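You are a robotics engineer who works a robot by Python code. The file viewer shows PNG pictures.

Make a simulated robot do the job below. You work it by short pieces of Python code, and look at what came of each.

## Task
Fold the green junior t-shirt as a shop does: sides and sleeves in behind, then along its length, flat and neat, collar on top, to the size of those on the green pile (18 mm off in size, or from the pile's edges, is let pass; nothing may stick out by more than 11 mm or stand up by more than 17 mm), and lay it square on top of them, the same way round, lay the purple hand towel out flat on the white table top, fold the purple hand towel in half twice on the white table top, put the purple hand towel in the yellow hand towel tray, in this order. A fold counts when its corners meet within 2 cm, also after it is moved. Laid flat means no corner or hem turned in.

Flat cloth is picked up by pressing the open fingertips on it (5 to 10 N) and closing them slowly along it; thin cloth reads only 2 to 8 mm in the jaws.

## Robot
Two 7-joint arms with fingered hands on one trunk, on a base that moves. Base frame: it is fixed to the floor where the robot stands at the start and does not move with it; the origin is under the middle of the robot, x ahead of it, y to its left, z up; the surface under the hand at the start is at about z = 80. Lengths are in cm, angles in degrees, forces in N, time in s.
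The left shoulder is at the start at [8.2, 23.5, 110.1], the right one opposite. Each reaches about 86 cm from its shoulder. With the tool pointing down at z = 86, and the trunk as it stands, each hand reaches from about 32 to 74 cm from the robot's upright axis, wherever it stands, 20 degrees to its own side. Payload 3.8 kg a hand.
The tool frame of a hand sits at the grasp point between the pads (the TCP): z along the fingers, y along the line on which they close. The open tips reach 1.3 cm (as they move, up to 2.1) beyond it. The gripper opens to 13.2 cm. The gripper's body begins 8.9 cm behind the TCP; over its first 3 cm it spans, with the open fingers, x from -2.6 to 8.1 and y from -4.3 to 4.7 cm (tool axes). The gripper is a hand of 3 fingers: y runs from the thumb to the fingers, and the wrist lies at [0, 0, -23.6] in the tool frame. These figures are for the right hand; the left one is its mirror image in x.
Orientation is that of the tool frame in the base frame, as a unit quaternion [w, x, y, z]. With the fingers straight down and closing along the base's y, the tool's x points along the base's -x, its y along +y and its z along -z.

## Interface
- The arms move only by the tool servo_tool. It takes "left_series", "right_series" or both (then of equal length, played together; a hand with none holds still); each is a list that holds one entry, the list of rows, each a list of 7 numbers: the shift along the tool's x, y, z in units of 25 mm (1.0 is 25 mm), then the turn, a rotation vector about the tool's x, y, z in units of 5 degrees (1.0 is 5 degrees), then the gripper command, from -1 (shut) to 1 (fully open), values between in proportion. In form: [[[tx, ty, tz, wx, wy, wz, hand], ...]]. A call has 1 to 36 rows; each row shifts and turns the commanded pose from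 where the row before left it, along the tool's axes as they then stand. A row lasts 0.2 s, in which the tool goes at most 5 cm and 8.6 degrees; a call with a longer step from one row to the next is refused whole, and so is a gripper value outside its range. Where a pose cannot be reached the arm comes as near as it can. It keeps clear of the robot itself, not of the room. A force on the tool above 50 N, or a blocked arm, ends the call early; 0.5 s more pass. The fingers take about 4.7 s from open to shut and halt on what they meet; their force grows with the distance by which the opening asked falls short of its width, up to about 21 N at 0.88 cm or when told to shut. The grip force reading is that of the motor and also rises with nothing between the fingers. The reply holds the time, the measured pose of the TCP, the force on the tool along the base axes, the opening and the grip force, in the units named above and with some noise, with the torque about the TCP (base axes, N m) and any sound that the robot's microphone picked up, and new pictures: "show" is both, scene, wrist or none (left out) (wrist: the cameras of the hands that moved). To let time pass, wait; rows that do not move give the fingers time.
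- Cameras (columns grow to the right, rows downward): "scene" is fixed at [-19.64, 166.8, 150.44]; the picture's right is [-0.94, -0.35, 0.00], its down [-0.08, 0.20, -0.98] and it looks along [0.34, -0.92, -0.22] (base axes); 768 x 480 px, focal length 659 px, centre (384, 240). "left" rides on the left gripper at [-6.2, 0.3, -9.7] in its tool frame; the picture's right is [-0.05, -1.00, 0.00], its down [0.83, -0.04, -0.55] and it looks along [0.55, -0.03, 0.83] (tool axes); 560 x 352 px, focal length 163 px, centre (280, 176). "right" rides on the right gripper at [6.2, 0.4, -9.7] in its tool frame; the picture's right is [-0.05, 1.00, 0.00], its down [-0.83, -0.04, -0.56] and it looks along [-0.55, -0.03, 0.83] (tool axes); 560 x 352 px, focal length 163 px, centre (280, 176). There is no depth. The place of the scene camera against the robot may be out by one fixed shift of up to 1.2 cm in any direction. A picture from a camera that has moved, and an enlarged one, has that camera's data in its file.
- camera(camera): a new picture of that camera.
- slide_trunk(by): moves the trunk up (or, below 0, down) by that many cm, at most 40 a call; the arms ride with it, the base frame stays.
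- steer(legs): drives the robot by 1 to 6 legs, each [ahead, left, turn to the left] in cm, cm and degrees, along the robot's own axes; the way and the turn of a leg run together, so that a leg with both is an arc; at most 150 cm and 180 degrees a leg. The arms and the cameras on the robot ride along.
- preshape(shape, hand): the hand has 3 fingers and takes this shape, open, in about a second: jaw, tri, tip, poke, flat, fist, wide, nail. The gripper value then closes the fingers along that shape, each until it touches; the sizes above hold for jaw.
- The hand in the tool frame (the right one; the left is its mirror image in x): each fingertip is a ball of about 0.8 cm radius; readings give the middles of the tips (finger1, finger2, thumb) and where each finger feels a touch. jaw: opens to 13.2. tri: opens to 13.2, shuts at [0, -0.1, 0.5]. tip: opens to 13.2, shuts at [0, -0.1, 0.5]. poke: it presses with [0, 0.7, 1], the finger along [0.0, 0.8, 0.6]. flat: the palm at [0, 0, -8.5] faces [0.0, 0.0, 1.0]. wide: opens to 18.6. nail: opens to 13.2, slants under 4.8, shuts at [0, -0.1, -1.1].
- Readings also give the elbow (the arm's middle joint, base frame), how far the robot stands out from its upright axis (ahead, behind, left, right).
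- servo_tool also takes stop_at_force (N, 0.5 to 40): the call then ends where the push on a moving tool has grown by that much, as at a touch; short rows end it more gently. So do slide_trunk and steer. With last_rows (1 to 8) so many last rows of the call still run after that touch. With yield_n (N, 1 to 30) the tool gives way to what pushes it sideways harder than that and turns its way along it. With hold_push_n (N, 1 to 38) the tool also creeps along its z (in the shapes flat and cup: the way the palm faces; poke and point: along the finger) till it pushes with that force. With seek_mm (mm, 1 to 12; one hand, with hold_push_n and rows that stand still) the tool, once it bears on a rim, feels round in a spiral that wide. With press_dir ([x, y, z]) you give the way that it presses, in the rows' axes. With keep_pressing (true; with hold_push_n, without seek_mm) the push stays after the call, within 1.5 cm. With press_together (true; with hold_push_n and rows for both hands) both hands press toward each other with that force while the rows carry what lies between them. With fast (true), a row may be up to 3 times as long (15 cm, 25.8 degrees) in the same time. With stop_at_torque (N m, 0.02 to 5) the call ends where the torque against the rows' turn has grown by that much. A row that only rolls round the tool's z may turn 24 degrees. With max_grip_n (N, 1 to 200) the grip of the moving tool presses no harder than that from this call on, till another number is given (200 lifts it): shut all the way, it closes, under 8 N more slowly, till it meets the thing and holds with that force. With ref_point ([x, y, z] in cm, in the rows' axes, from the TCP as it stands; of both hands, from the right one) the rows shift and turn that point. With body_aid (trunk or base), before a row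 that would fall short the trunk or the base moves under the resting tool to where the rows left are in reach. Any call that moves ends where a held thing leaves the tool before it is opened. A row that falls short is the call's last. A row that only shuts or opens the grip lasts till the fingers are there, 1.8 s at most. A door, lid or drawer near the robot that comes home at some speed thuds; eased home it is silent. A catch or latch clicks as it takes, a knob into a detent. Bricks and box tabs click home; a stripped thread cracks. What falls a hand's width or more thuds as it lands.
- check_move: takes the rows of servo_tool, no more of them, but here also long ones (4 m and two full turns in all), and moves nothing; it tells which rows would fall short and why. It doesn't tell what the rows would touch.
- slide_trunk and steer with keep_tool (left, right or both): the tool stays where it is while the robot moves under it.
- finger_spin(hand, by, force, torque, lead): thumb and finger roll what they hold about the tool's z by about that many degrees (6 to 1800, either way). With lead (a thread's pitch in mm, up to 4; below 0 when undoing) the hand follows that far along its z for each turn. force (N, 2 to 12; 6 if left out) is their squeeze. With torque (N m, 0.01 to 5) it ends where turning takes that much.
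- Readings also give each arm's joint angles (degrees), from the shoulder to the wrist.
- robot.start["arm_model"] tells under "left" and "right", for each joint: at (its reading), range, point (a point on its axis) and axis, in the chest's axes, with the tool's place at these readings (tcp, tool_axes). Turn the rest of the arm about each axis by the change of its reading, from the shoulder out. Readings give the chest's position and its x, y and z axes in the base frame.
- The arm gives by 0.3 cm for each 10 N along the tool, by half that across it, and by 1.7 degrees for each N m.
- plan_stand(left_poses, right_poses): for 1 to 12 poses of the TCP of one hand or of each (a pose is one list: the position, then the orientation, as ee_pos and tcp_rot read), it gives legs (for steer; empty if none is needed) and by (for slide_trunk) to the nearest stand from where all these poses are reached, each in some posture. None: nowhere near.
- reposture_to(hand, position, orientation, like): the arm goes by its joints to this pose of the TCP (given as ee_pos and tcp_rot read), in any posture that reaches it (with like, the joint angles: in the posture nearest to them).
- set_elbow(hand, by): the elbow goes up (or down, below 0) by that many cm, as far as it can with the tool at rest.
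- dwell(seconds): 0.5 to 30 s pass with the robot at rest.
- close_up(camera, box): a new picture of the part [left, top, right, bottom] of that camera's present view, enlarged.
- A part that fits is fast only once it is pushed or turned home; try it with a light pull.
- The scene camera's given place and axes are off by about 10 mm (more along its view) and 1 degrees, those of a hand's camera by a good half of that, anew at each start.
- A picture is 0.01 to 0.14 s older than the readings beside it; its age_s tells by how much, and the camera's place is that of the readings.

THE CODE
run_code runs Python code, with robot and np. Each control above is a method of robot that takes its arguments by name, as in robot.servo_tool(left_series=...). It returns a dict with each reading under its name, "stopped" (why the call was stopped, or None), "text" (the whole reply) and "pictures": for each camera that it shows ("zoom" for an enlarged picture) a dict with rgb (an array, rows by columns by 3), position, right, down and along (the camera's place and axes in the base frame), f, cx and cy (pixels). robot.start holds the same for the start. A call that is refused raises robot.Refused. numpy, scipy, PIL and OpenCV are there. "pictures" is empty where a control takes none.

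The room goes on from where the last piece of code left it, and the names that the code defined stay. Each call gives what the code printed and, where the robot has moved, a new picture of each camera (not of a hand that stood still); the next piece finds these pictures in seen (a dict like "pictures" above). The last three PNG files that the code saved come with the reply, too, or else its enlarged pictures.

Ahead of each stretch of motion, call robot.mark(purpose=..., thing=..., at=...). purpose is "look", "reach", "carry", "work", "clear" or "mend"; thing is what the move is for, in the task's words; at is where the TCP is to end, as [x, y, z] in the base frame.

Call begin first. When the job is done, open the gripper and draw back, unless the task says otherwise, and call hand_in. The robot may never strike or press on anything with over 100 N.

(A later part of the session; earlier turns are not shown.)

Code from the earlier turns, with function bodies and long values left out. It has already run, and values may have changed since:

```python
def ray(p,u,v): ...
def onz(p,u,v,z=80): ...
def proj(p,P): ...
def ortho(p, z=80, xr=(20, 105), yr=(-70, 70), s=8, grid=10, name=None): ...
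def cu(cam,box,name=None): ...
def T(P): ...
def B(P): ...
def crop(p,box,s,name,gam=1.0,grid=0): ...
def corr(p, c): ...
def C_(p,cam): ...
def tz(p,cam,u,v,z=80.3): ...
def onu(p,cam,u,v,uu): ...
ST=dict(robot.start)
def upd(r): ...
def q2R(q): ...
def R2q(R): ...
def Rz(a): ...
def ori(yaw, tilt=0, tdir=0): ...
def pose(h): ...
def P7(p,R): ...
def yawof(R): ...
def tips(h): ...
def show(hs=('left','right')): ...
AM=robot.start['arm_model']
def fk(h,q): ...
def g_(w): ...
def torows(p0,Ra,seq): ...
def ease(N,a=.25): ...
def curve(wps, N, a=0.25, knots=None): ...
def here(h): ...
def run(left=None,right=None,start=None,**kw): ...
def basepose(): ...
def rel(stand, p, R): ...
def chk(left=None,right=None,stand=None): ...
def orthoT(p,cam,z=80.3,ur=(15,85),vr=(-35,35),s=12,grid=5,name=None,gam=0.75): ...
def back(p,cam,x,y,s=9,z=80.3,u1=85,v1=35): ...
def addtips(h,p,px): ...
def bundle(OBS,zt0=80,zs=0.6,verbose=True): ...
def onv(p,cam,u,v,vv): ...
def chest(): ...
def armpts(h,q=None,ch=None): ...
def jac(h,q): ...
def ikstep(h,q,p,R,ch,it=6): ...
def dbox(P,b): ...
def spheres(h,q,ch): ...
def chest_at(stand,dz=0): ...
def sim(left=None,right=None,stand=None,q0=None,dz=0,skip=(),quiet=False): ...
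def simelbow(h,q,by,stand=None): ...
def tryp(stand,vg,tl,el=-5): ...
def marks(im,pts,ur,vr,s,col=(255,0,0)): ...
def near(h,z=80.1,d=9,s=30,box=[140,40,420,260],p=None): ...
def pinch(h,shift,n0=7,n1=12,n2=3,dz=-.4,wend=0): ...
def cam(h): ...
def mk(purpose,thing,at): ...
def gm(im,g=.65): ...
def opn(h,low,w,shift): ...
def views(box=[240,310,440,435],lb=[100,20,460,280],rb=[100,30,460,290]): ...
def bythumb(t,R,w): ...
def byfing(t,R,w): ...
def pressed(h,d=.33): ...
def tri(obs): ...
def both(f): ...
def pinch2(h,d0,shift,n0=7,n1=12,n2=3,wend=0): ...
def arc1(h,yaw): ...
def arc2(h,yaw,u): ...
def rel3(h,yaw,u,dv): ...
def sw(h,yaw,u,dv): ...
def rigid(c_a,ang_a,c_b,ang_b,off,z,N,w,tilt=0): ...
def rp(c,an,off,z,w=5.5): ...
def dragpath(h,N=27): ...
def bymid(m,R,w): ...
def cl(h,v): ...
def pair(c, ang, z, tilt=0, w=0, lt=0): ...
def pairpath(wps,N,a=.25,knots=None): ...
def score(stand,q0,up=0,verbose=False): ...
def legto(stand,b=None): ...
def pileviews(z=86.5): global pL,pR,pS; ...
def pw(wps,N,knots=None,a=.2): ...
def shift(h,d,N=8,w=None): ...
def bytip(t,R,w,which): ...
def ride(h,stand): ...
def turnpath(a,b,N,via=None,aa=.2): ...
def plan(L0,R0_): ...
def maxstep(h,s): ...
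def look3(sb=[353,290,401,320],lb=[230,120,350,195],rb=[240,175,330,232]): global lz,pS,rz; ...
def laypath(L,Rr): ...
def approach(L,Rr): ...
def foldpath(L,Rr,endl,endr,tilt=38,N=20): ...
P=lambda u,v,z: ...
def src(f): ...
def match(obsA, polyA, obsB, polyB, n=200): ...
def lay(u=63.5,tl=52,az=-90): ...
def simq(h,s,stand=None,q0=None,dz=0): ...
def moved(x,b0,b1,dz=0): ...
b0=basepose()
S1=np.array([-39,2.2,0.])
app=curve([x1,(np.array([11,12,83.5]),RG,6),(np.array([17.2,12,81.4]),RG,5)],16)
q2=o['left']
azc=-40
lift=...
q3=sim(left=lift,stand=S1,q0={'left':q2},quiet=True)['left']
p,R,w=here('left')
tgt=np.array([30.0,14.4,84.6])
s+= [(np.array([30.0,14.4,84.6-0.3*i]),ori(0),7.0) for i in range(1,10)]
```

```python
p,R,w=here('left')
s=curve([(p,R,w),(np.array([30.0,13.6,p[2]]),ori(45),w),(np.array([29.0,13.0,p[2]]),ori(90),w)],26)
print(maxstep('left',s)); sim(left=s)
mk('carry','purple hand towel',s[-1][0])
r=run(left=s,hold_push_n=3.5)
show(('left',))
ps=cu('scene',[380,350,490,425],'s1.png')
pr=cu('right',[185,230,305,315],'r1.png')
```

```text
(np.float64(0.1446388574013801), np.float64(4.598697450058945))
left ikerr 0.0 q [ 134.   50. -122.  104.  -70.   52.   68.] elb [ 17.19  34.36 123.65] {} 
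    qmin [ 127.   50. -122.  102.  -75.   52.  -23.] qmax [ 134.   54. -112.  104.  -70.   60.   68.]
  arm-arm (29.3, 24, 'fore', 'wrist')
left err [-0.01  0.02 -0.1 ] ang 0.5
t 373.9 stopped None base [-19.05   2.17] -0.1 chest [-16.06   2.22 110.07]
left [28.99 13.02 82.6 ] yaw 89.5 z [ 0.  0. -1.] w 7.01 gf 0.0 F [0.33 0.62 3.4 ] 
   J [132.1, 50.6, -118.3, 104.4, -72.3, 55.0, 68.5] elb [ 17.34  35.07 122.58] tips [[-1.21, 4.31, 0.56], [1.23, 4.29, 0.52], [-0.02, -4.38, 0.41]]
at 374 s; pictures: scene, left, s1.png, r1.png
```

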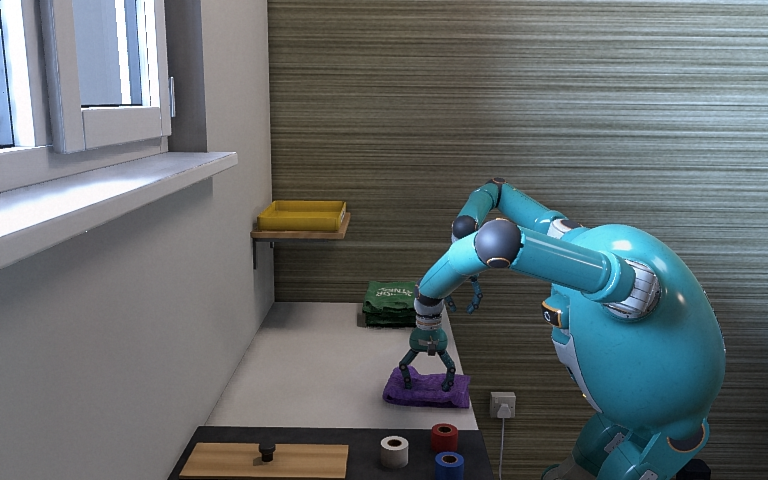

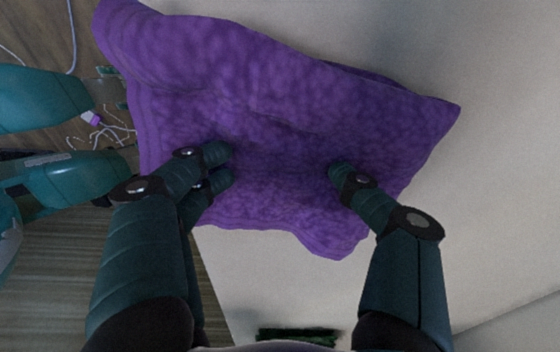

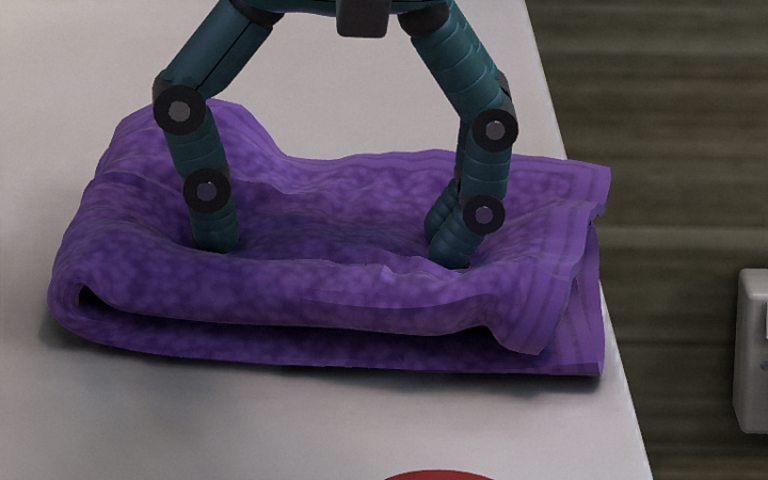

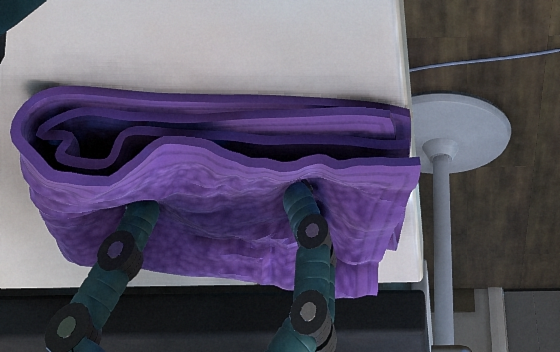

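```python
ps=cu('scene',[435,368,480,412],'s1.png')
pr=cu('right',[245,245,295,305],'r1.png')
pl=cam('left'); crop(pl,[60,0,260,240],3,'l1.png',gam=0.7,grid=20)
```

```text
at 374 s; pictures: s1.png, r1.png, l1.png
```

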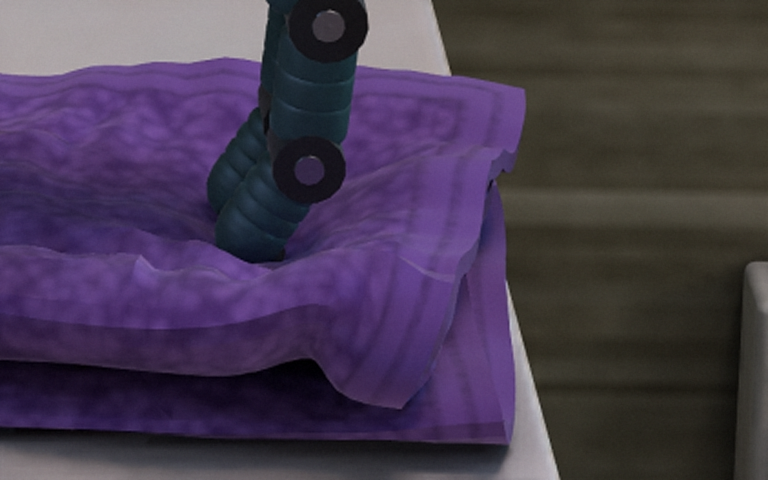

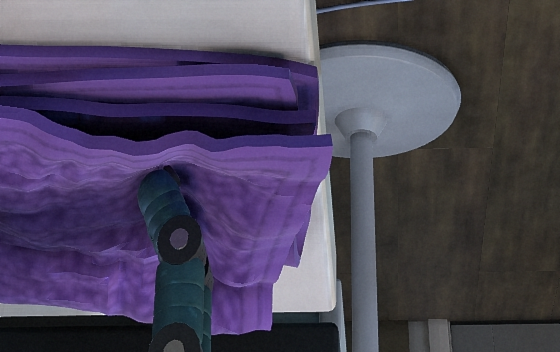

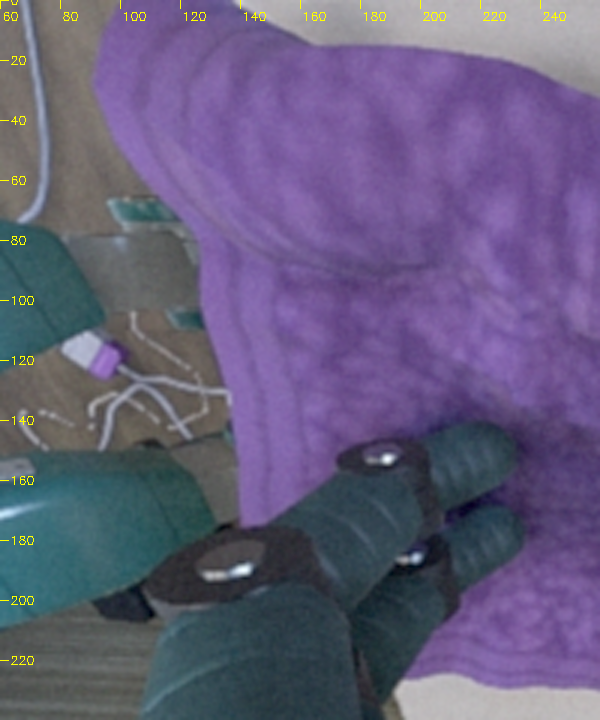

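```python
print('lower tube',tz(ps,'scene',512,438,80.6),'upper tip',tz(ps,'scene',403,407,81.8))
print('NR',tri([('scene',ps,526,90),('right',pr,333,148)]))
print('NL',tz(pr,'right',317,72,80.2))
print('table edge',tz(ps,'scene',530,370,79.7),tz(pr,'right',316,20,79.7))
print('lower tube mid',tz(ps,'scene',10,425,80.3))
```

```text
lower tube [19.36 21.26 80.6 ] upper tip [21.83 22.28 81.8 ]
NR (array([17.62,  8.1 , 82.63]), [0.12, 0.12])
NL [18.3   7.41 80.2 ]
table edge [18.31 16.25 79.7 ] [18.21  4.84 79.7 ]
lower tube mid [29.96 20.31 80.3 ]
at 374 s; pictures: none, as the robot has not moved
```

```python
p,R,w=here('left')
s=curve([(p,R,w),(np.array([25.2,13.0,p[2]]),ori(93.5),w)],9)
mk('carry','purple hand towel',s[-1][0])
r=run(left=s,hold_push_n=3.0)
show(('left',))
p,R,w=here('left')
s=curve([(p,R,w),(p+np.array([0,0,3.0]),R,w),(p+np.array([-2.5,0.5,7.0]),ori(90,8,0),6.5)],9)
print(maxstep('left',s))
mk('clear','purple hand towel',s[-1][0])
r=run(left=s)
show(('left',))
ps=cu('scene',[390,355,500,425],'s1.png')
pr=cu('right',[205,230,325,315],'r1.png')
```

```text
left err [ 0.08 -0.04  0.02] ang 0.4
t 376.1 stopped None base [-19.05   2.17] -0.1 chest [-16.04   2.21 110.07]
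left [25.28 12.96 82.62] yaw 93.5 z [ 0.01 -0.   -1.  ] w 6.98 gf 0.1 F [ 1.45 -0.1   3.  ] 
   J [134.4, 52.3, -119.9, 113.2, -76.1, 52.2, 80.0] elb [ 16.62  35.76 123.8 ] tips [[-1.21, 4.31, 0.56], [1.21, 4.28, 0.41], [-0.02, -4.38, 0.41]]
(np.float64(1.2390670929263154), np.float64(2.0404890649390075))
left err [-0.1   0.04 -0.08] ang 0.4
t 378.5 stopped None base [-19.05   2.17] -0.1 chest [-16.04   2.22 110.07]
left [22.67 13.5  89.54] yaw 90.3 z [ 0.14 -0.   -0.99] w 6.58 gf 0.1 F [ 0.21 -0.29  0.1 ] 
   J [145.0, 59.2, -118.4, 126.3, -80.8, 55.6, 87.1] elb [ 12.94  38.18 128.6 ] tips [[-1.18, 4.11, 0.47], [1.15, 3.99, 0.54], [-0.02, -4.21, 0.4]]
at 378 s; pictures: scene, left, s1.png, r1.png
```

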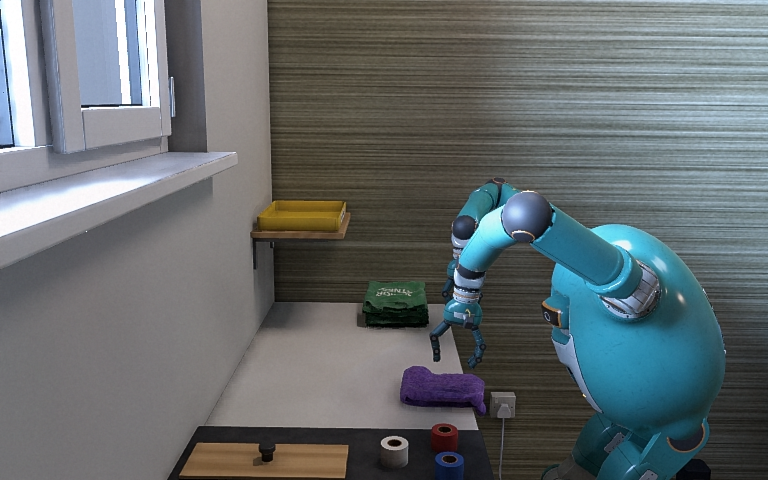

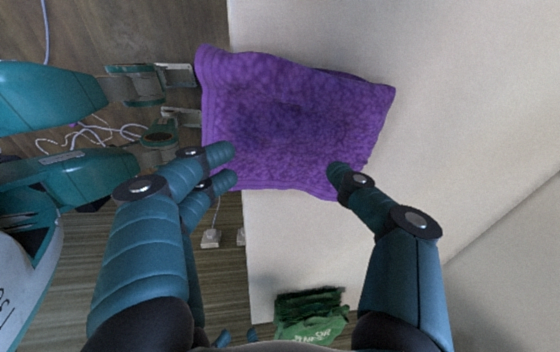

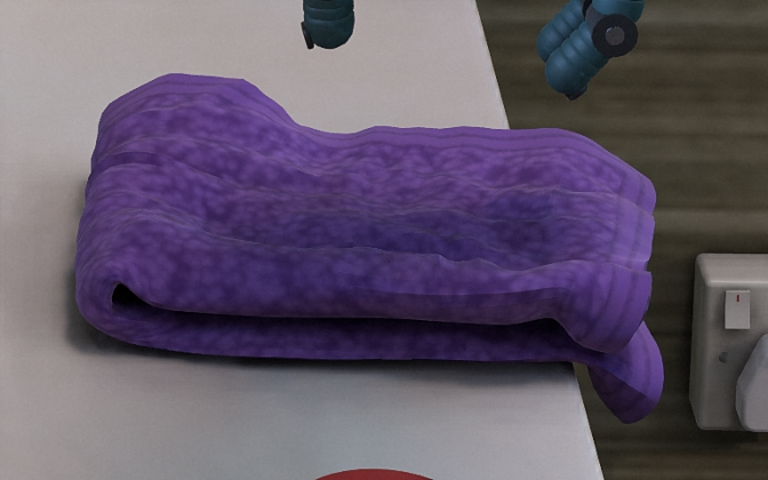

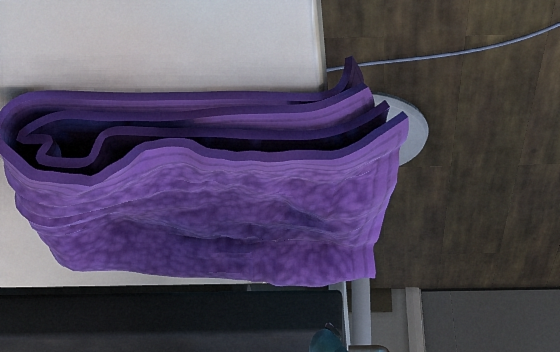

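```python
ps=cu('scene',[455,368,505,425],'s1.png')
pr=cu('right',[258,232,308,272],'r1.png')
pl=cu('left',[170,30,270,200],'l1.png')
```

```text
at 378 s; pictures: s1.png, r1.png, l1.png
```

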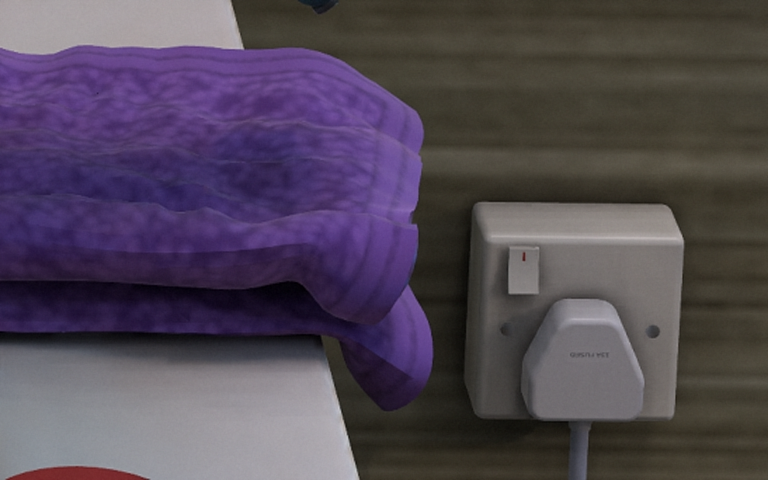

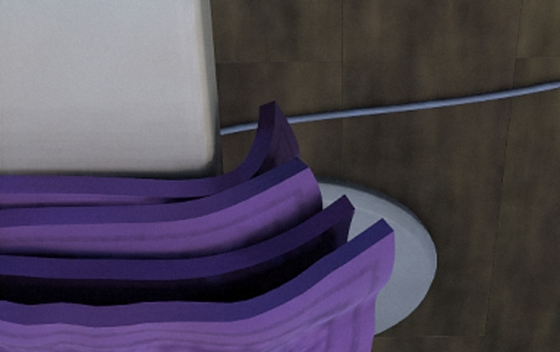

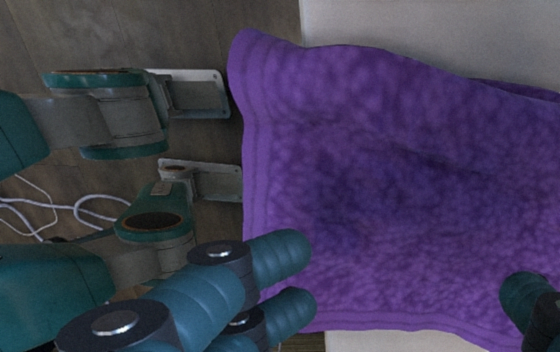

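```python
for nm,(x,y),v in [('NL',(267,103),7.0),('NLbend',(240,177),7),('FL',(302,160),6.6),('FR',(350,200),7.8),('NR',(388,225),7.5),('edge',(218,160),6.5)]:
    print(nm,onv(pr,'right',x,y,v))
for nm,(x,y),v in [('lower tip',(390,410),21),('lower tip',(390,410),19),('lower out',(433,355),19),('under',(342,355),19),('upper tip',(375,323),22),('upper out',(418,250),20.5),('NR',(423,125),7.5)]:
    print(nm,onv(ps,'scene',x,y,v))
orthoT(cam('left'),'left',z=81.5,ur=(10,38),vr=(2,26),s=28,grid=2,name='o1.png')
```

```text
NL [17.11  7.   77.21]
NLbend [17.82  7.   79.25]
FL [16.24  6.6  79.09]
FR [15.05  7.8  79.48]
NR [14.16  7.5  80.32]
edge [18.36  6.5  79.08]
lower tip [16.57 21.   78.35]
lower tip [16.25 19.   77.31]
lower out [15.12 19.   78.99]
under [17.66 19.   78.97]
upper tip [17.25 22.   81.45]
upper out [15.92 20.5  82.89]
NR [13.79  7.5  80.63]
at 378 s; pictures: o1.png
```

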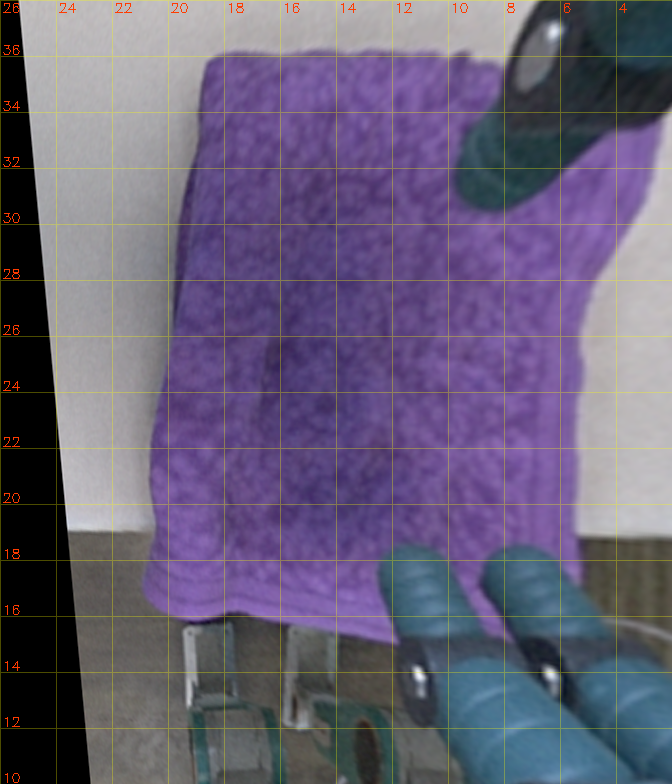

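```python
print(AM['left']['range'])
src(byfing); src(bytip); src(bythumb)
b0=basepose()
for S1 in [(-39,2,0),(-44,2,0),(-42,-6,0),(-42,8,0),(-42,8,-15),(-40,14,-25)]:
    S1=np.array(S1,float)
    x1=moved(here('left'),b0,S1)
    app=curve([x1,(np.array([10,14,82]),ori(90,60,0),8),(np.array([17.5,14,80.3]),ori(90,75,0),8),(np.array([17.2,14,80.3]),ori(90,58,0),2)],24)
    print('=====',S1,x1[0].round(1)); sim(left=app,stand=S1,skip=('table',))
```

```text
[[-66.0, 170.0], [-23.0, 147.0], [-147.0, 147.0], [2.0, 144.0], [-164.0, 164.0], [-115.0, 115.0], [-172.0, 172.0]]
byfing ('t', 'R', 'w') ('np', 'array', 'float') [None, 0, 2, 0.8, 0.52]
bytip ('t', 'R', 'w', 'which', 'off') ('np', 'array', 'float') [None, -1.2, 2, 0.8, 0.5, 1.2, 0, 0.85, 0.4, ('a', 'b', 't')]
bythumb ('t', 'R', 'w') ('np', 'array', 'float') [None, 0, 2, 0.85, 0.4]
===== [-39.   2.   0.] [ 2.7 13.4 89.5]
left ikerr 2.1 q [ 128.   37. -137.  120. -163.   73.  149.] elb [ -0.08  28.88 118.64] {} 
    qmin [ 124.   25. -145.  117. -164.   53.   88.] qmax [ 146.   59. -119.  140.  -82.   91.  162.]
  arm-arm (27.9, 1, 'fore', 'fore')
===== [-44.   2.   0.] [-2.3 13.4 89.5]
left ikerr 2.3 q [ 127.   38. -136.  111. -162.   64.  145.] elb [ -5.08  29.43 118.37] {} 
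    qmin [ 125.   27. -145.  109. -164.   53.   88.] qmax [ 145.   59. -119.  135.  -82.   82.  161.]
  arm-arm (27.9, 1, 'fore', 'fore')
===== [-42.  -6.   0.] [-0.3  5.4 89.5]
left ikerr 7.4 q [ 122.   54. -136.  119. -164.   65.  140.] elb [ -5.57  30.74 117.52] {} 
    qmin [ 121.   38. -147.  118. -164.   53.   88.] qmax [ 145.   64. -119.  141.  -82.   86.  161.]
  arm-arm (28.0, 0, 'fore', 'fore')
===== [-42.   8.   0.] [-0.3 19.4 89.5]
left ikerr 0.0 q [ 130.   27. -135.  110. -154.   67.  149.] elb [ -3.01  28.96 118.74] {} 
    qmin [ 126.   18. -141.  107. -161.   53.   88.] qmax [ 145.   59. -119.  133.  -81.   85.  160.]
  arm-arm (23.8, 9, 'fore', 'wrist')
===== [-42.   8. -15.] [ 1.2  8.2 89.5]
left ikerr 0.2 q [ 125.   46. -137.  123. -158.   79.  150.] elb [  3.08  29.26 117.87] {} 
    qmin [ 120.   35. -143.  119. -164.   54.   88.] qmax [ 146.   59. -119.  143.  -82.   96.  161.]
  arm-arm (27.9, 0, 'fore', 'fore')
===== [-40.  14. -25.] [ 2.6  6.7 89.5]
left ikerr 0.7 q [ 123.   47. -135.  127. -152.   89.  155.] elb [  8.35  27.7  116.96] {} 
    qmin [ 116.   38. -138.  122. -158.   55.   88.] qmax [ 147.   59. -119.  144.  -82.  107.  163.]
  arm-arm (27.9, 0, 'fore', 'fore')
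at 378 s; pictures: none, as the robot has not moved
```

```python
for S1 in [(-41,3,0),(-42,8,0)]:
    S1=np.array(S1,float)
    x1=moved(here('left'),b0,S1)
    app=curve([x1,(np.array([10,14,82]),ori(90,60,0),8),(np.array([17.5,14,80.3]),ori(90,75,0),8),(np.array([17.2,14,80.3]),ori(90,58,0),2)],24)
    print('=====',S1,x1[0].round(1)); chk(left=app,stand=S1)
```

```text
===== [-41.   3.   0.] [ 0.7 14.4 89.5]
left hand would fall short: row 17 (row 17: joint 3, 5 at its end (1 is at the shoulder); short by 1.0 cm and 2.0 degrees; another posture of the arm reaches the last pose; with body_aid the robot looks for a place from which the rows are in reach)
left fingertips at the last pose, as now bent (base frame): [[30.3, 26.2, 76.6], [31.1, 23.9, 76.6], [34.8, 26.5, 83.7]]
===== [-42.   8.   0.] [-0.3 19.4 89.5]
every row is in reach
left fingertips at the last pose, as now bent (base frame): [[32.9, 21.8, 76.6], [33.8, 19.6, 76.6], [37.4, 22.1, 83.7]]
at 378 s; pictures: scene
```

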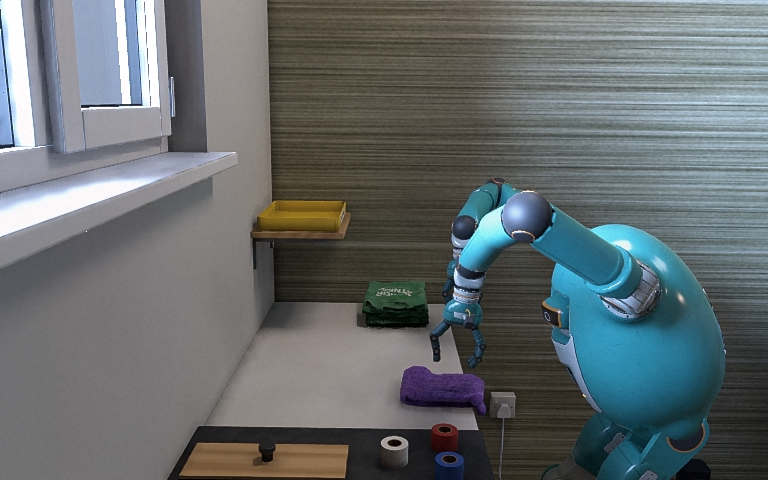

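```python
pr=cam('right'); crop(pr,[0,0,560,352],2,'r1.png',gam=0.8,grid=40)
pz=cu('right',[205,230,325,315])
print('foot',tz(pz,'right',385,130,2))
```

```text
foot [ 11.09 156.7    2.  ]
at 378 s; pictures: r1.png
```

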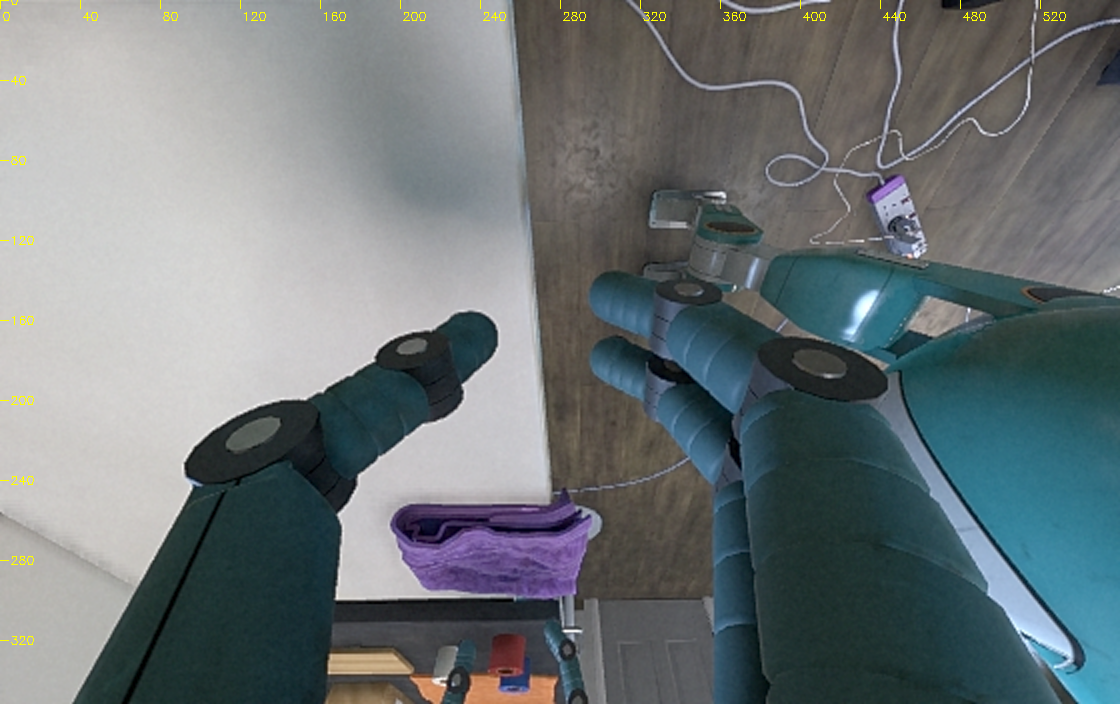

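```python
for nm,(x,y) in dict(strip1=(443,90),strip2=(457,127),footR_toe=(326,105),footR_heel=(362,100),footL_toe=(323,136),black=(485,2),dark=(555,35),loop=(390,85)).items():
    print(nm,tz(pr,'right',x,y,1))
pl=cam('left'); crop(pl,[0,0,280,352],3,'l1.png',gam=0.8,grid=40)
pz=cu('right',[310,40,530,180],'r1.png')
```

```text
strip1 [-72.25 -12.7    1.  ]
strip2 [-91.53   8.26   1.  ]
footR_toe [-9.66 -7.63  1.  ]
footR_heel [-29.45  -9.43   1.  ]
footL_toe [-9.96 10.6   1.  ]
black [-72.61 -46.12   1.  ]
dark [-112.55  -33.86    1.  ]
loop [-42.61 -16.25   1.  ]
at 378 s; pictures: l1.png, r1.png
```

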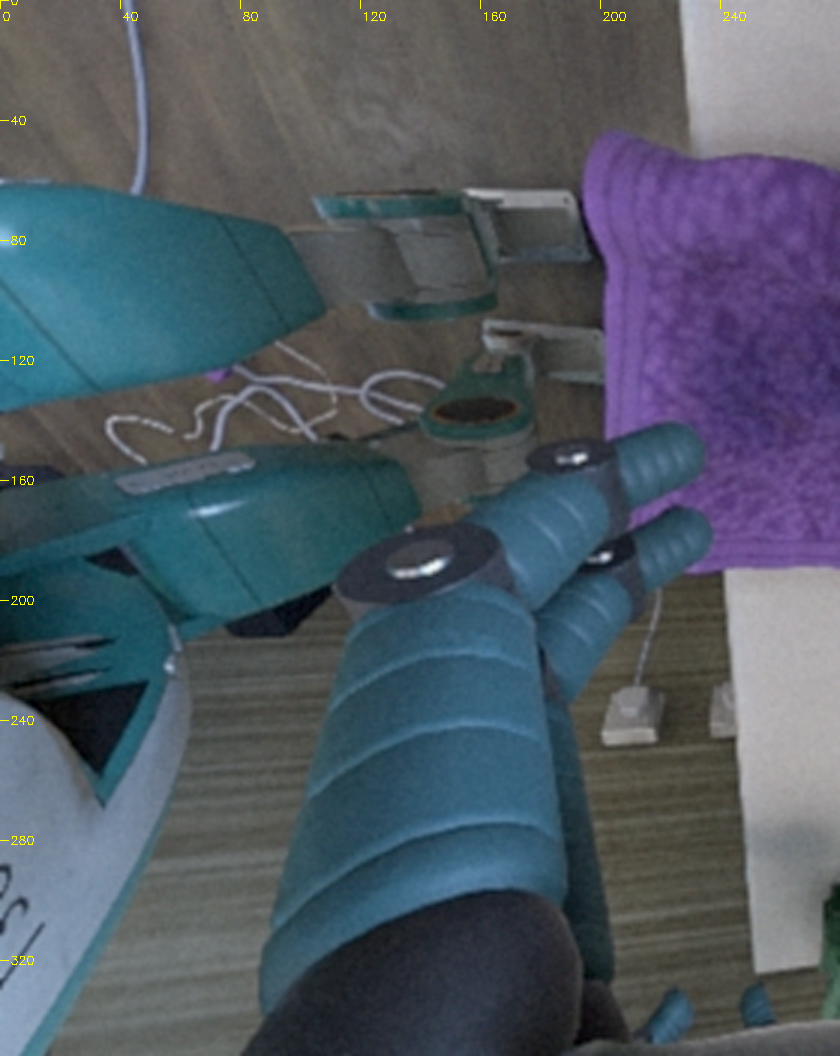

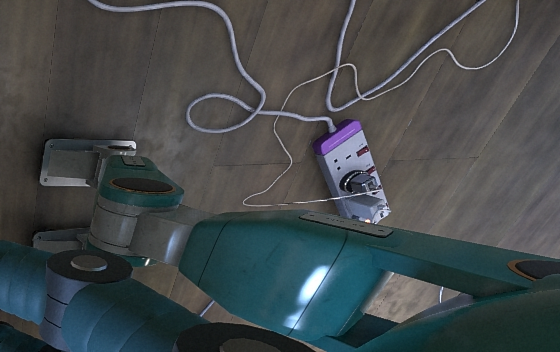

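```python
S1=np.array([-41.5,8.5,0.])
mk('reach','purple hand towel',[17.2,14,80.3])
r=upd(robot.steer(legs=[legto(S1)]))
show()
```

```text
t 380.6 stopped None base [-42.28   8.44] 0.2 chest [-38.68   8.41 110.09]
left [-0.02 19.8  89.58] yaw 90.5 z [ 0.14 -0.   -0.99] w 6.58 gf 0.0 F [ 0.09 -0.35 -0.1 ] 
   J [145.0, 59.2, -118.4, 126.2, -80.7, 55.6, 87.1] elb [ -9.78  44.51 128.59] tips [[-1.18, 4.11, 0.47], [1.15, 3.99, 0.54], [-0.02, -4.21, 0.4]]
right [ -5.65 -15.64  91.03] yaw 90.4 z [ 0.  0. -1.] w 2.82 gf 0.1 F [-0.42 -0.27 -0.2 ] 
   J [123.9, 91.0, -95.5, 136.5, -78.5, 76.5, 68.8] elb [-18.71 -41.82 120.99] tips [[1.21, 2.25, 0.59], [-1.23, 2.19, 0.52], [0.03, -2.42, 0.3]]
at 381 s; pictures: scene, right, left
```

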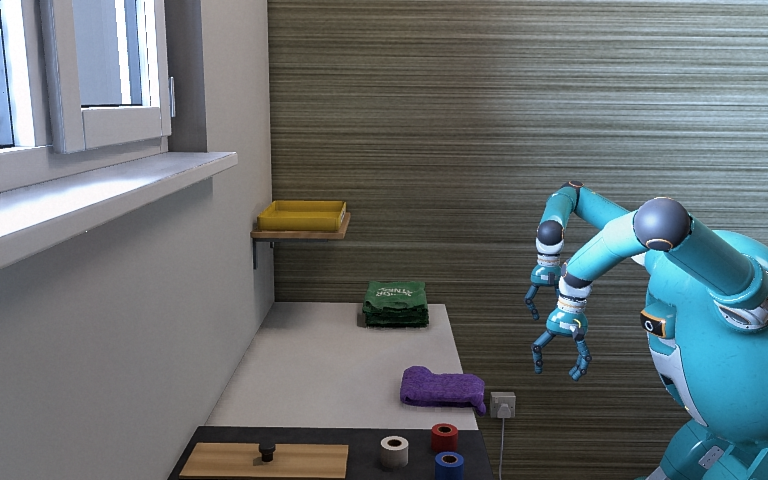

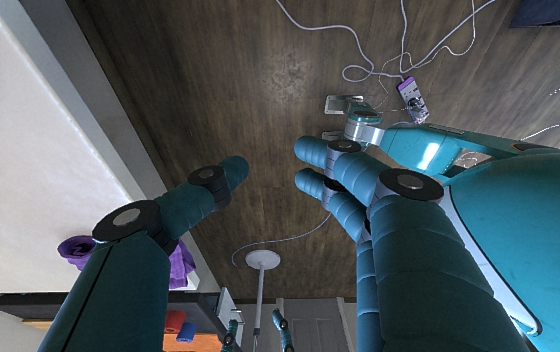

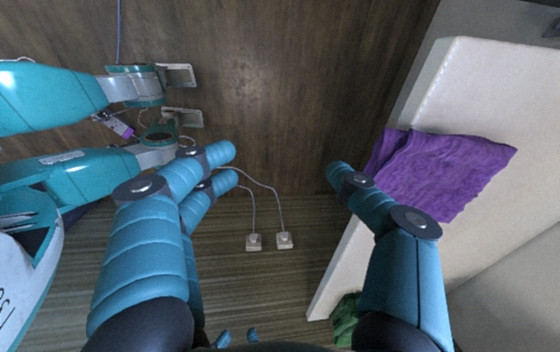

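```python
RG=ori(90,68,0); w=8.5
pp=byfing([12.0,13.8,76.3],RG,w); print(pp)
x0=here('left')
s=curve([x0,(np.array([7,16,85.]),ori(90,42,0),7.6),(pp,RG,w)],16)
print(maxstep('left',s)); sim(left=s); chk(left=s)
s_next=curve([s[-1],(byfing([17.6,13.8,76.0],RG,w),RG,w),(byfing([17.2,13.8,79],ori(90,58,0),2),ori(90,58,0),2)],10)
chk(left=s+s_next)
```

```text
(array([13.41, 13.8 , 81.18]), array([[-0.  , -0.37,  0.93],
       [-1.  ,  0.  ,  0.  ],
       [-0.  , -0.93, -0.37]]), 8.5)
Traceback (most recent call last):
  File "code191", line 4, in <module>
    s=curve([x0,(np.array([7,16,85.]),ori(90,42,0),7.6),(pp,RG,w)],16)
  File "code9", line 16, in curve
    P=np.array([w[0] for w in wps],float);Rs=Rot.from_matrix([w[1] for w in wps]);W=[w[2] for w in wps]
ValueError: setting an array element with a sequence. The requested array has an inhomogeneous shape after 2 dimensions. The detected shape was (3, 3) + inhomogeneous part.
at 381 s; pictures: none, as the robot has not moved
```

```python
s=curve([x0,(np.array([7,16,85.]),ori(90,42,0),7.6),pp],16)
print(maxstep('left',s)); sim(left=s); chk(left=s)
s_next=curve([s[-1],byfing([17.6,13.8,76.0],RG,w),byfing([17.2,13.8,79],ori(90,58,0),2)],10)
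chk(left=s+s_next)
```

```text
(np.float64(1.5087980200845152), np.float64(5.017397755556676))
left ikerr 0.0 q [ 129.   19. -138.  116. -157.   86.  159.] elb [ -2.91  25.46 117.  ] {} 
    qmin [ 128.   19. -138.  116. -157.   53.   88.] qmax [ 145.   59. -119.  132.  -82.   86.  159.]
  arm-arm (24.2, 11, 'fore', 'palm')
every row is in reach
left fingertips at the last pose, as now bent (base frame): [[6.5, 18.3, 77.2], [7.3, 16.1, 77.2], [9.8, 18.2, 84.9]]
every row is in reach
left fingertips at the last pose, as now bent (base frame): [[9.9, 19.6, 77.0], [10.7, 17.3, 77.0], [14.4, 19.9, 84.1]]
at 381 s; pictures: scene
```

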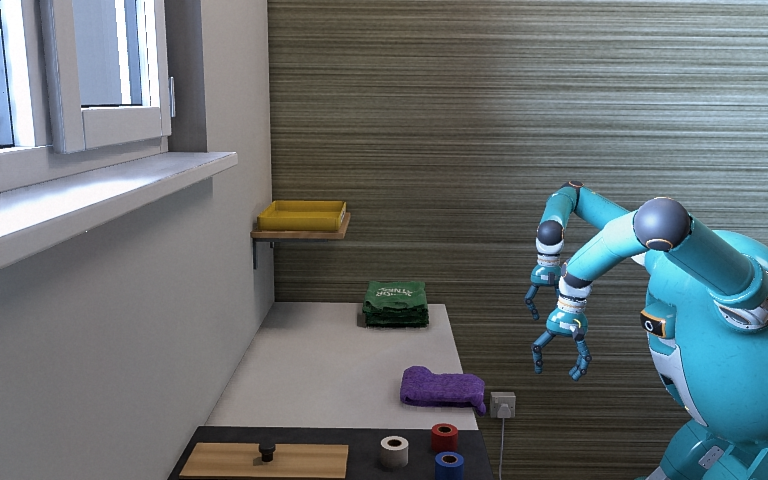

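```python
mk('reach','purple hand towel',pp[0])
r=run(left=s)
show(('left',))
ps=cu('scene',[440,350,560,430],'s1.png')
pl=cu('left',[170,50,390,260],'l1.png')
```

```text
left err [ 0.03 -0.03  0.  ] ang 0.3
t 384.2 stopped None base [-42.32   8.45] 0.2 chest [-38.66   8.4  110.09]
left [13.44 13.77 81.18] yaw 90.5 z [ 0.93  0.   -0.37] w 8.38 gf 0.0 F [0.2  0.25 0.  ] 
   J [122.1, 26.3, -129.9, 116.0, -162.3, 89.9, 148.7] elb [ -1.92  30.08 114.2 ] tips [[-1.23, 5.05, 0.55], [1.25, 4.99, 0.45], [-0.02, -5.1, 0.39]]
at 384 s; pictures: scene, left, s1.png, l1.png
```

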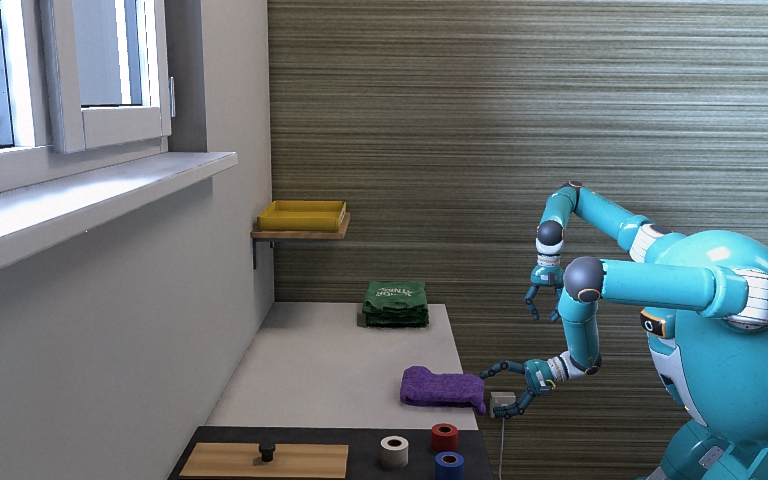

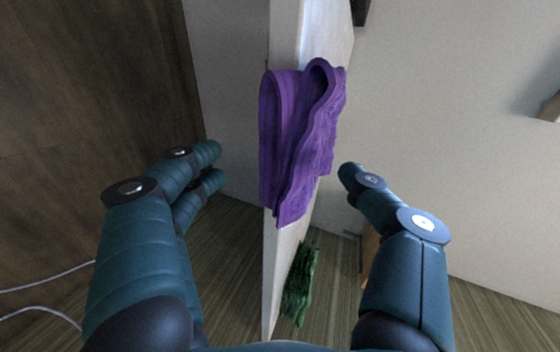

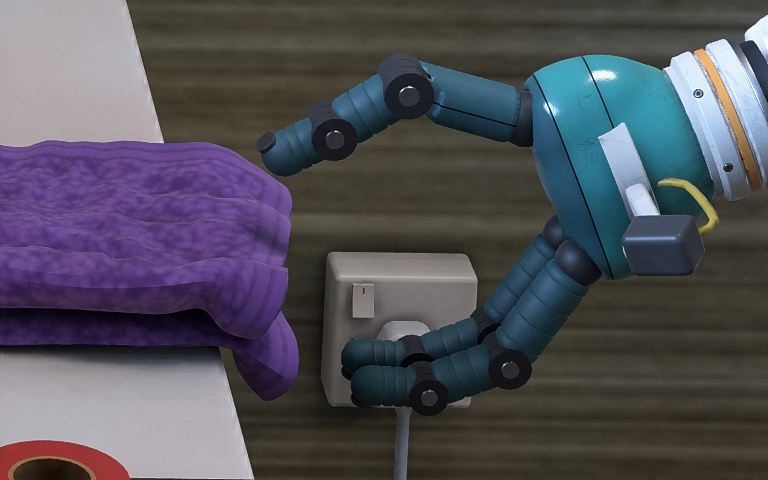

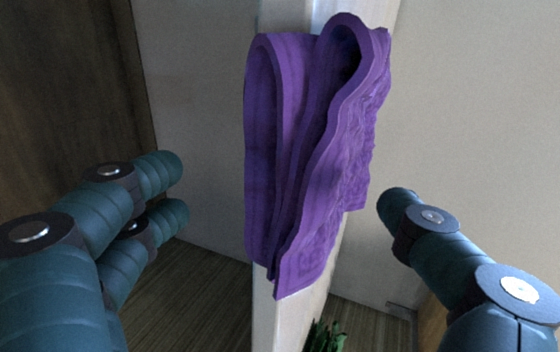

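```python
pl=cu('left',[235,45,335,245],'l1.png')
pl2=cu('left',[240,55,360,135],'l2.png')
pf=cam('left')
for (x,y) in [(269,40),(297,40),(264,240),(278,240)]: print((x,y),onu(pf,'left',x,y,18.35))
print(T(pf['position']))
crop(pl,[160,0,400,352],3.2,'l1g.png',gam=0.6,grid=20)
```

```text
(269, 40) [18.35 21.65 77.85]
(297, 40) [18.35 21.68 80.04]
(264, 240) [18.35 -3.1  77.51]
(278, 240) [18.35 -1.68 79.87]
[ 4.18 20.04 84.51]
at 384 s; pictures: l1.png, l2.png, l1g.png
```

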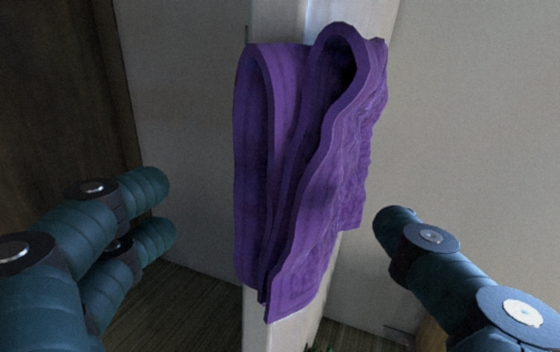

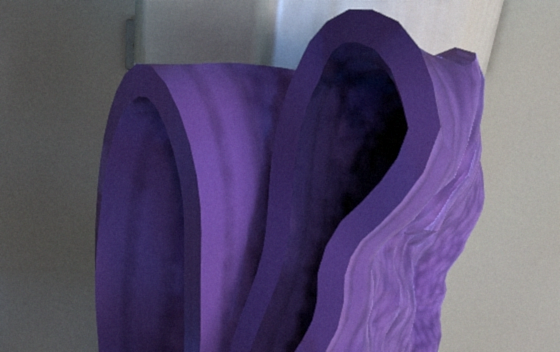

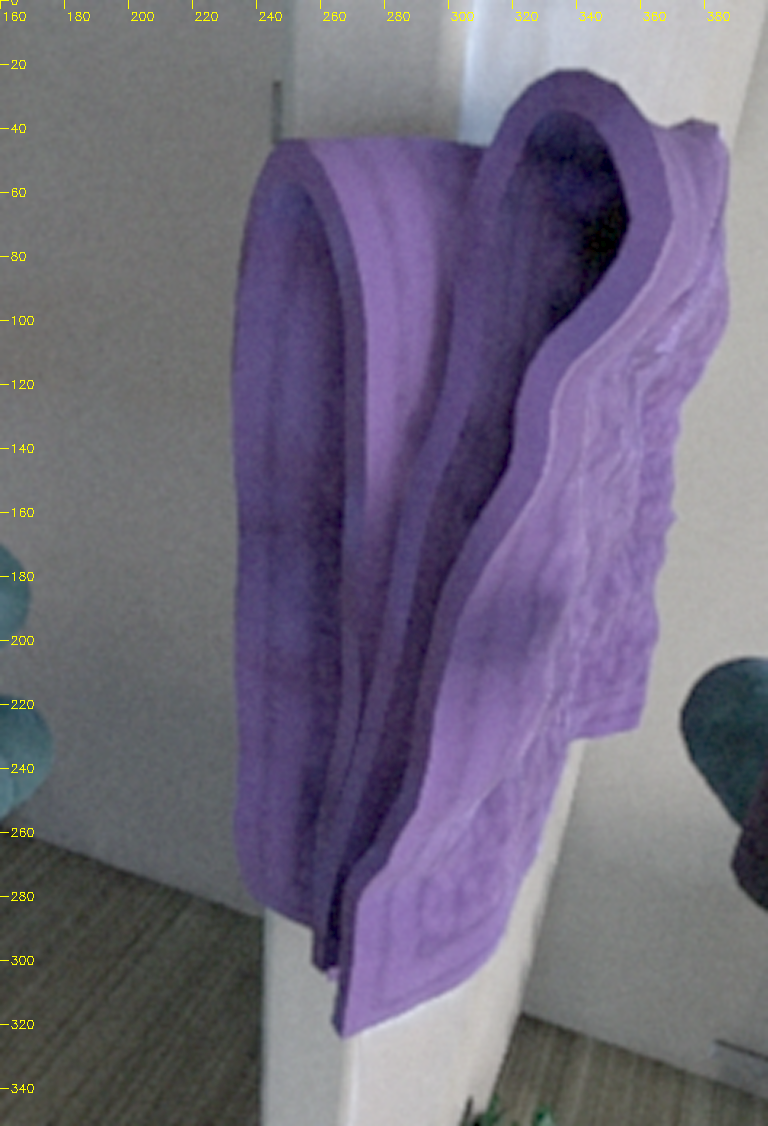

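```python
for uu in (16.4,17.0,17.4):
    print(uu,[onu(pl,'left',x,y,uu).round(2) for x,y in [(233,120),(234,180),(234,255),(241,282)]])
print('slab',[onu(pl,'left',x,y,18.35).round(2) for x,y in [(251,20),(305,20),(242,320),(269,340)]])
print('lower tube tip',tri([('scene',ps,272,399),('left',pl,245,50)]))
print('lower tube upper wall',tri([('scene',ps,298,362),('left',pl,272,90)]))
print('upper tube tip',tri([('scene',ps,255,340),('left',pl,322,30)]))
print('NR',tri([('scene',ps,291,200),('left',pl,268,324)]))
print('tips',tips('left'))
print('finger in scene',tri([('scene',ps,372,385),('left',pl,146,190)]))
```

```text
16.4 [array([16.4 , 16.79, 77.92]), array([16.4 , 13.78, 77.92]), array([16.4 ,  8.71, 77.83]), array([16.4 ,  6.6 , 78.32])]
17.0 [array([17.  , 16.63, 77.59]), array([17.  , 13.47, 77.59]), array([17.  ,  8.16, 77.5 ]), array([17.  ,  5.95, 78.01])]
17.4 [array([17.4 , 16.52, 77.37]), array([17.4 , 13.27, 77.37]), array([17.4 ,  7.79, 77.28]), array([17.4 ,  5.51, 77.8 ])]
slab [array([18.35, 20.67, 77.83]), array([18.35, 20.76, 80.33]), array([18.35,  0.08, 77.4 ]), array([18.35, -1.17, 79.96])]
lower tube tip (array([16.4 , 19.77, 78.15]), [0.4, 0.41])
lower tube upper wall (array([15.34, 18.71, 79.55]), [0.72, 0.72])
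upper tube tip (array([17.23, 20.59, 81.05]), [0.37, 0.37])
NR (array([13.73,  7.37, 80.95]), [0.49, 0.49])
tips [[12.07 14.99 76.29]
 [12.01 12.51 76.38]
 [15.7  13.81 85.77]]
finger in scene (array([11.63, 15.01, 76.28]), [0.36, 0.38])
at 384 s; pictures: none, as the robot has not moved
```

```python
print('finger a',onv(ps,'scene',372,386,15.0),'finger b',onv(ps,'scene',361,358,12.5),'thumb',onv(ps,'scene',282,157,13.8))
print('edge',tz(ps,'scene',235,410,79.7),tz(ps,'scene',150,90,79.7))
print('lower tube bottom',onv(ps,'scene',272,401,19.6),onv(ps,'scene',272,401,19.0))
# left cam: where it sees its own tips
from numpy import array
for t in tips('left'):
    print(t, proj(C_(pf,'left'),B(t)))
crop(pf,[180,120,380,220],4,'l1g.png',gam=0.7,grid=10)
```

```text
finger a [11.44 15.   75.9 ] finger b [11.47 12.5  75.86] thumb [15.3  13.8  85.25]
edge [18.37 24.42 79.7 ] [18.24 -5.73 79.7 ]
lower tube bottom [16.2  19.6  77.58] [16.1  19.   77.27]
[12.07 14.99 76.29] (array([208.43, 148.72]), np.float64(11.426886279420547))
[12.01 12.51 76.38] (array([214.8 , 178.49]), np.float64(12.733974620566999))
[15.7  13.81 85.77] (array([347.16, 171.64]), np.float64(12.225993388596144))
at 384 s; pictures: l1g.png
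```

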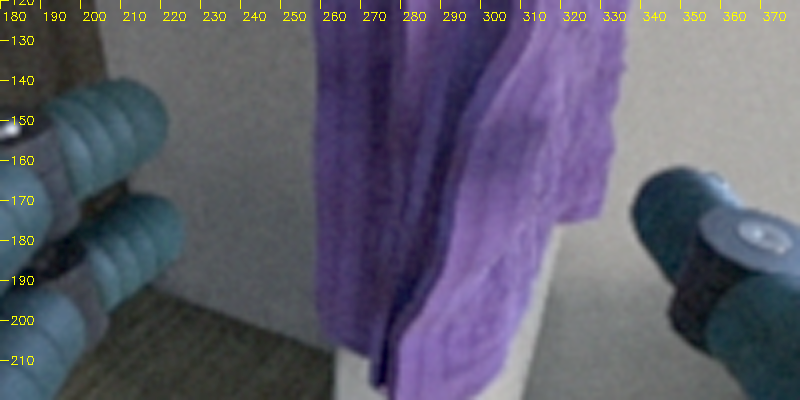

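```python
v=14.1
x0=here('left')
R68=ori(90,68,0)
ent=curve([x0,byfing([18.3,v,76.35],R68,8.4)],10)
way=[(18.3,76.35,68,8.4),(18.3,76.8,68,8.4),(17.7,77.1,68,8.2),(17.2,77.6,67,7.9),(16.8,78.25,66,7.5),(16.7,79.1,64,7.0),(17.2,79.8,62,6.4),(17.9,80.6,60,5.6)]
sc=curve([byfing([a,v,b],ori(90,t,0),w) for a,b,t,w in way],16,a=0.15)
s=ent+sc
print(maxstep('left',s)); chk(left=s)
for x in sc[::2]:
    p,R,w=x; print((p+R@np.array([0,w/2+0.8,0.52])).round(2),(p+R@np.array([0,-w/2-0.85,0.4])).round(2),round(w,1))
```

```text
(np.float64(0.8234245173851436), np.float64(0.8600585595512906))
every row is in reach
left fingertips at the last pose, as now bent (base frame): [[10.9, 20.3, 79.4], [11.7, 18.0, 79.4], [16.0, 20.8, 88.2]]
[18.3  14.1  76.44] [21.95 14.1  85.8 ] 8.4
[18.23 14.1  76.89] [21.86 14.1  86.21] 8.3
[17.52 14.1  77.25] [21.11 14.1  86.31] 8.1
[16.95 14.1  77.92] [20.57 14.1  86.54] 7.7
[16.74 14.1  78.68] [20.39 14.1  86.81] 7.3
[16.79 14.1  79.36] [20.48 14.1  86.95] 6.8
[17.33 14.1  79.97] [20.98 14.1  86.96] 6.2
[17.83 14.1  80.53] [21.37 14.1  86.94] 5.7
at 384 s; pictures: scene
```

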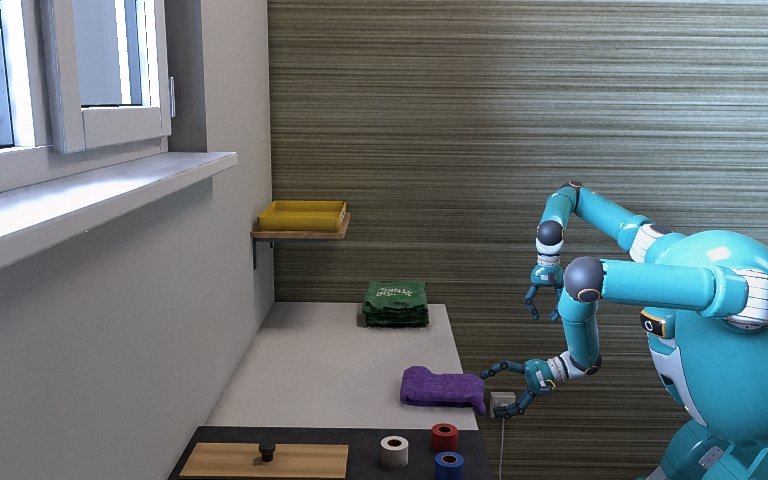

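```python
mk('reach','purple hand towel',s[-1][0])
r=run(left=ent,stop_at_force=4)
show(('left',)); print(tips('left'))
ps=cu('scene',[450,365,520,425],'s1.png')
pl=cu('left',[170,60,330,240],'l1.png')
```

```text
left err [-0.05  0.02  0.02] ang 0.3
t 387.3 stopped None base [-42.32   8.45] 0.2 chest [-38.65   8.42 109.99]
left [19.64 14.12 81.2 ] yaw 89.9 z [ 0.93 -0.   -0.38] w 8.38 gf 0.1 F [ 0.01  0.32 -0.1 ] 
   J [122.5, 28.8, -130.2, 106.0, -163.2, 77.8, 144.7] elb [ -1.87  31.31 114.59] tips [[-1.23, 5.05, 0.55], [1.25, 4.99, 0.45], [-0.02, -5.1, 0.39]]
[[18.24 15.35 76.32]
 [18.17 12.87 76.41]
 [21.94 14.14 85.77]]
at 387 s; pictures: scene, left, s1.png, l1.png
```

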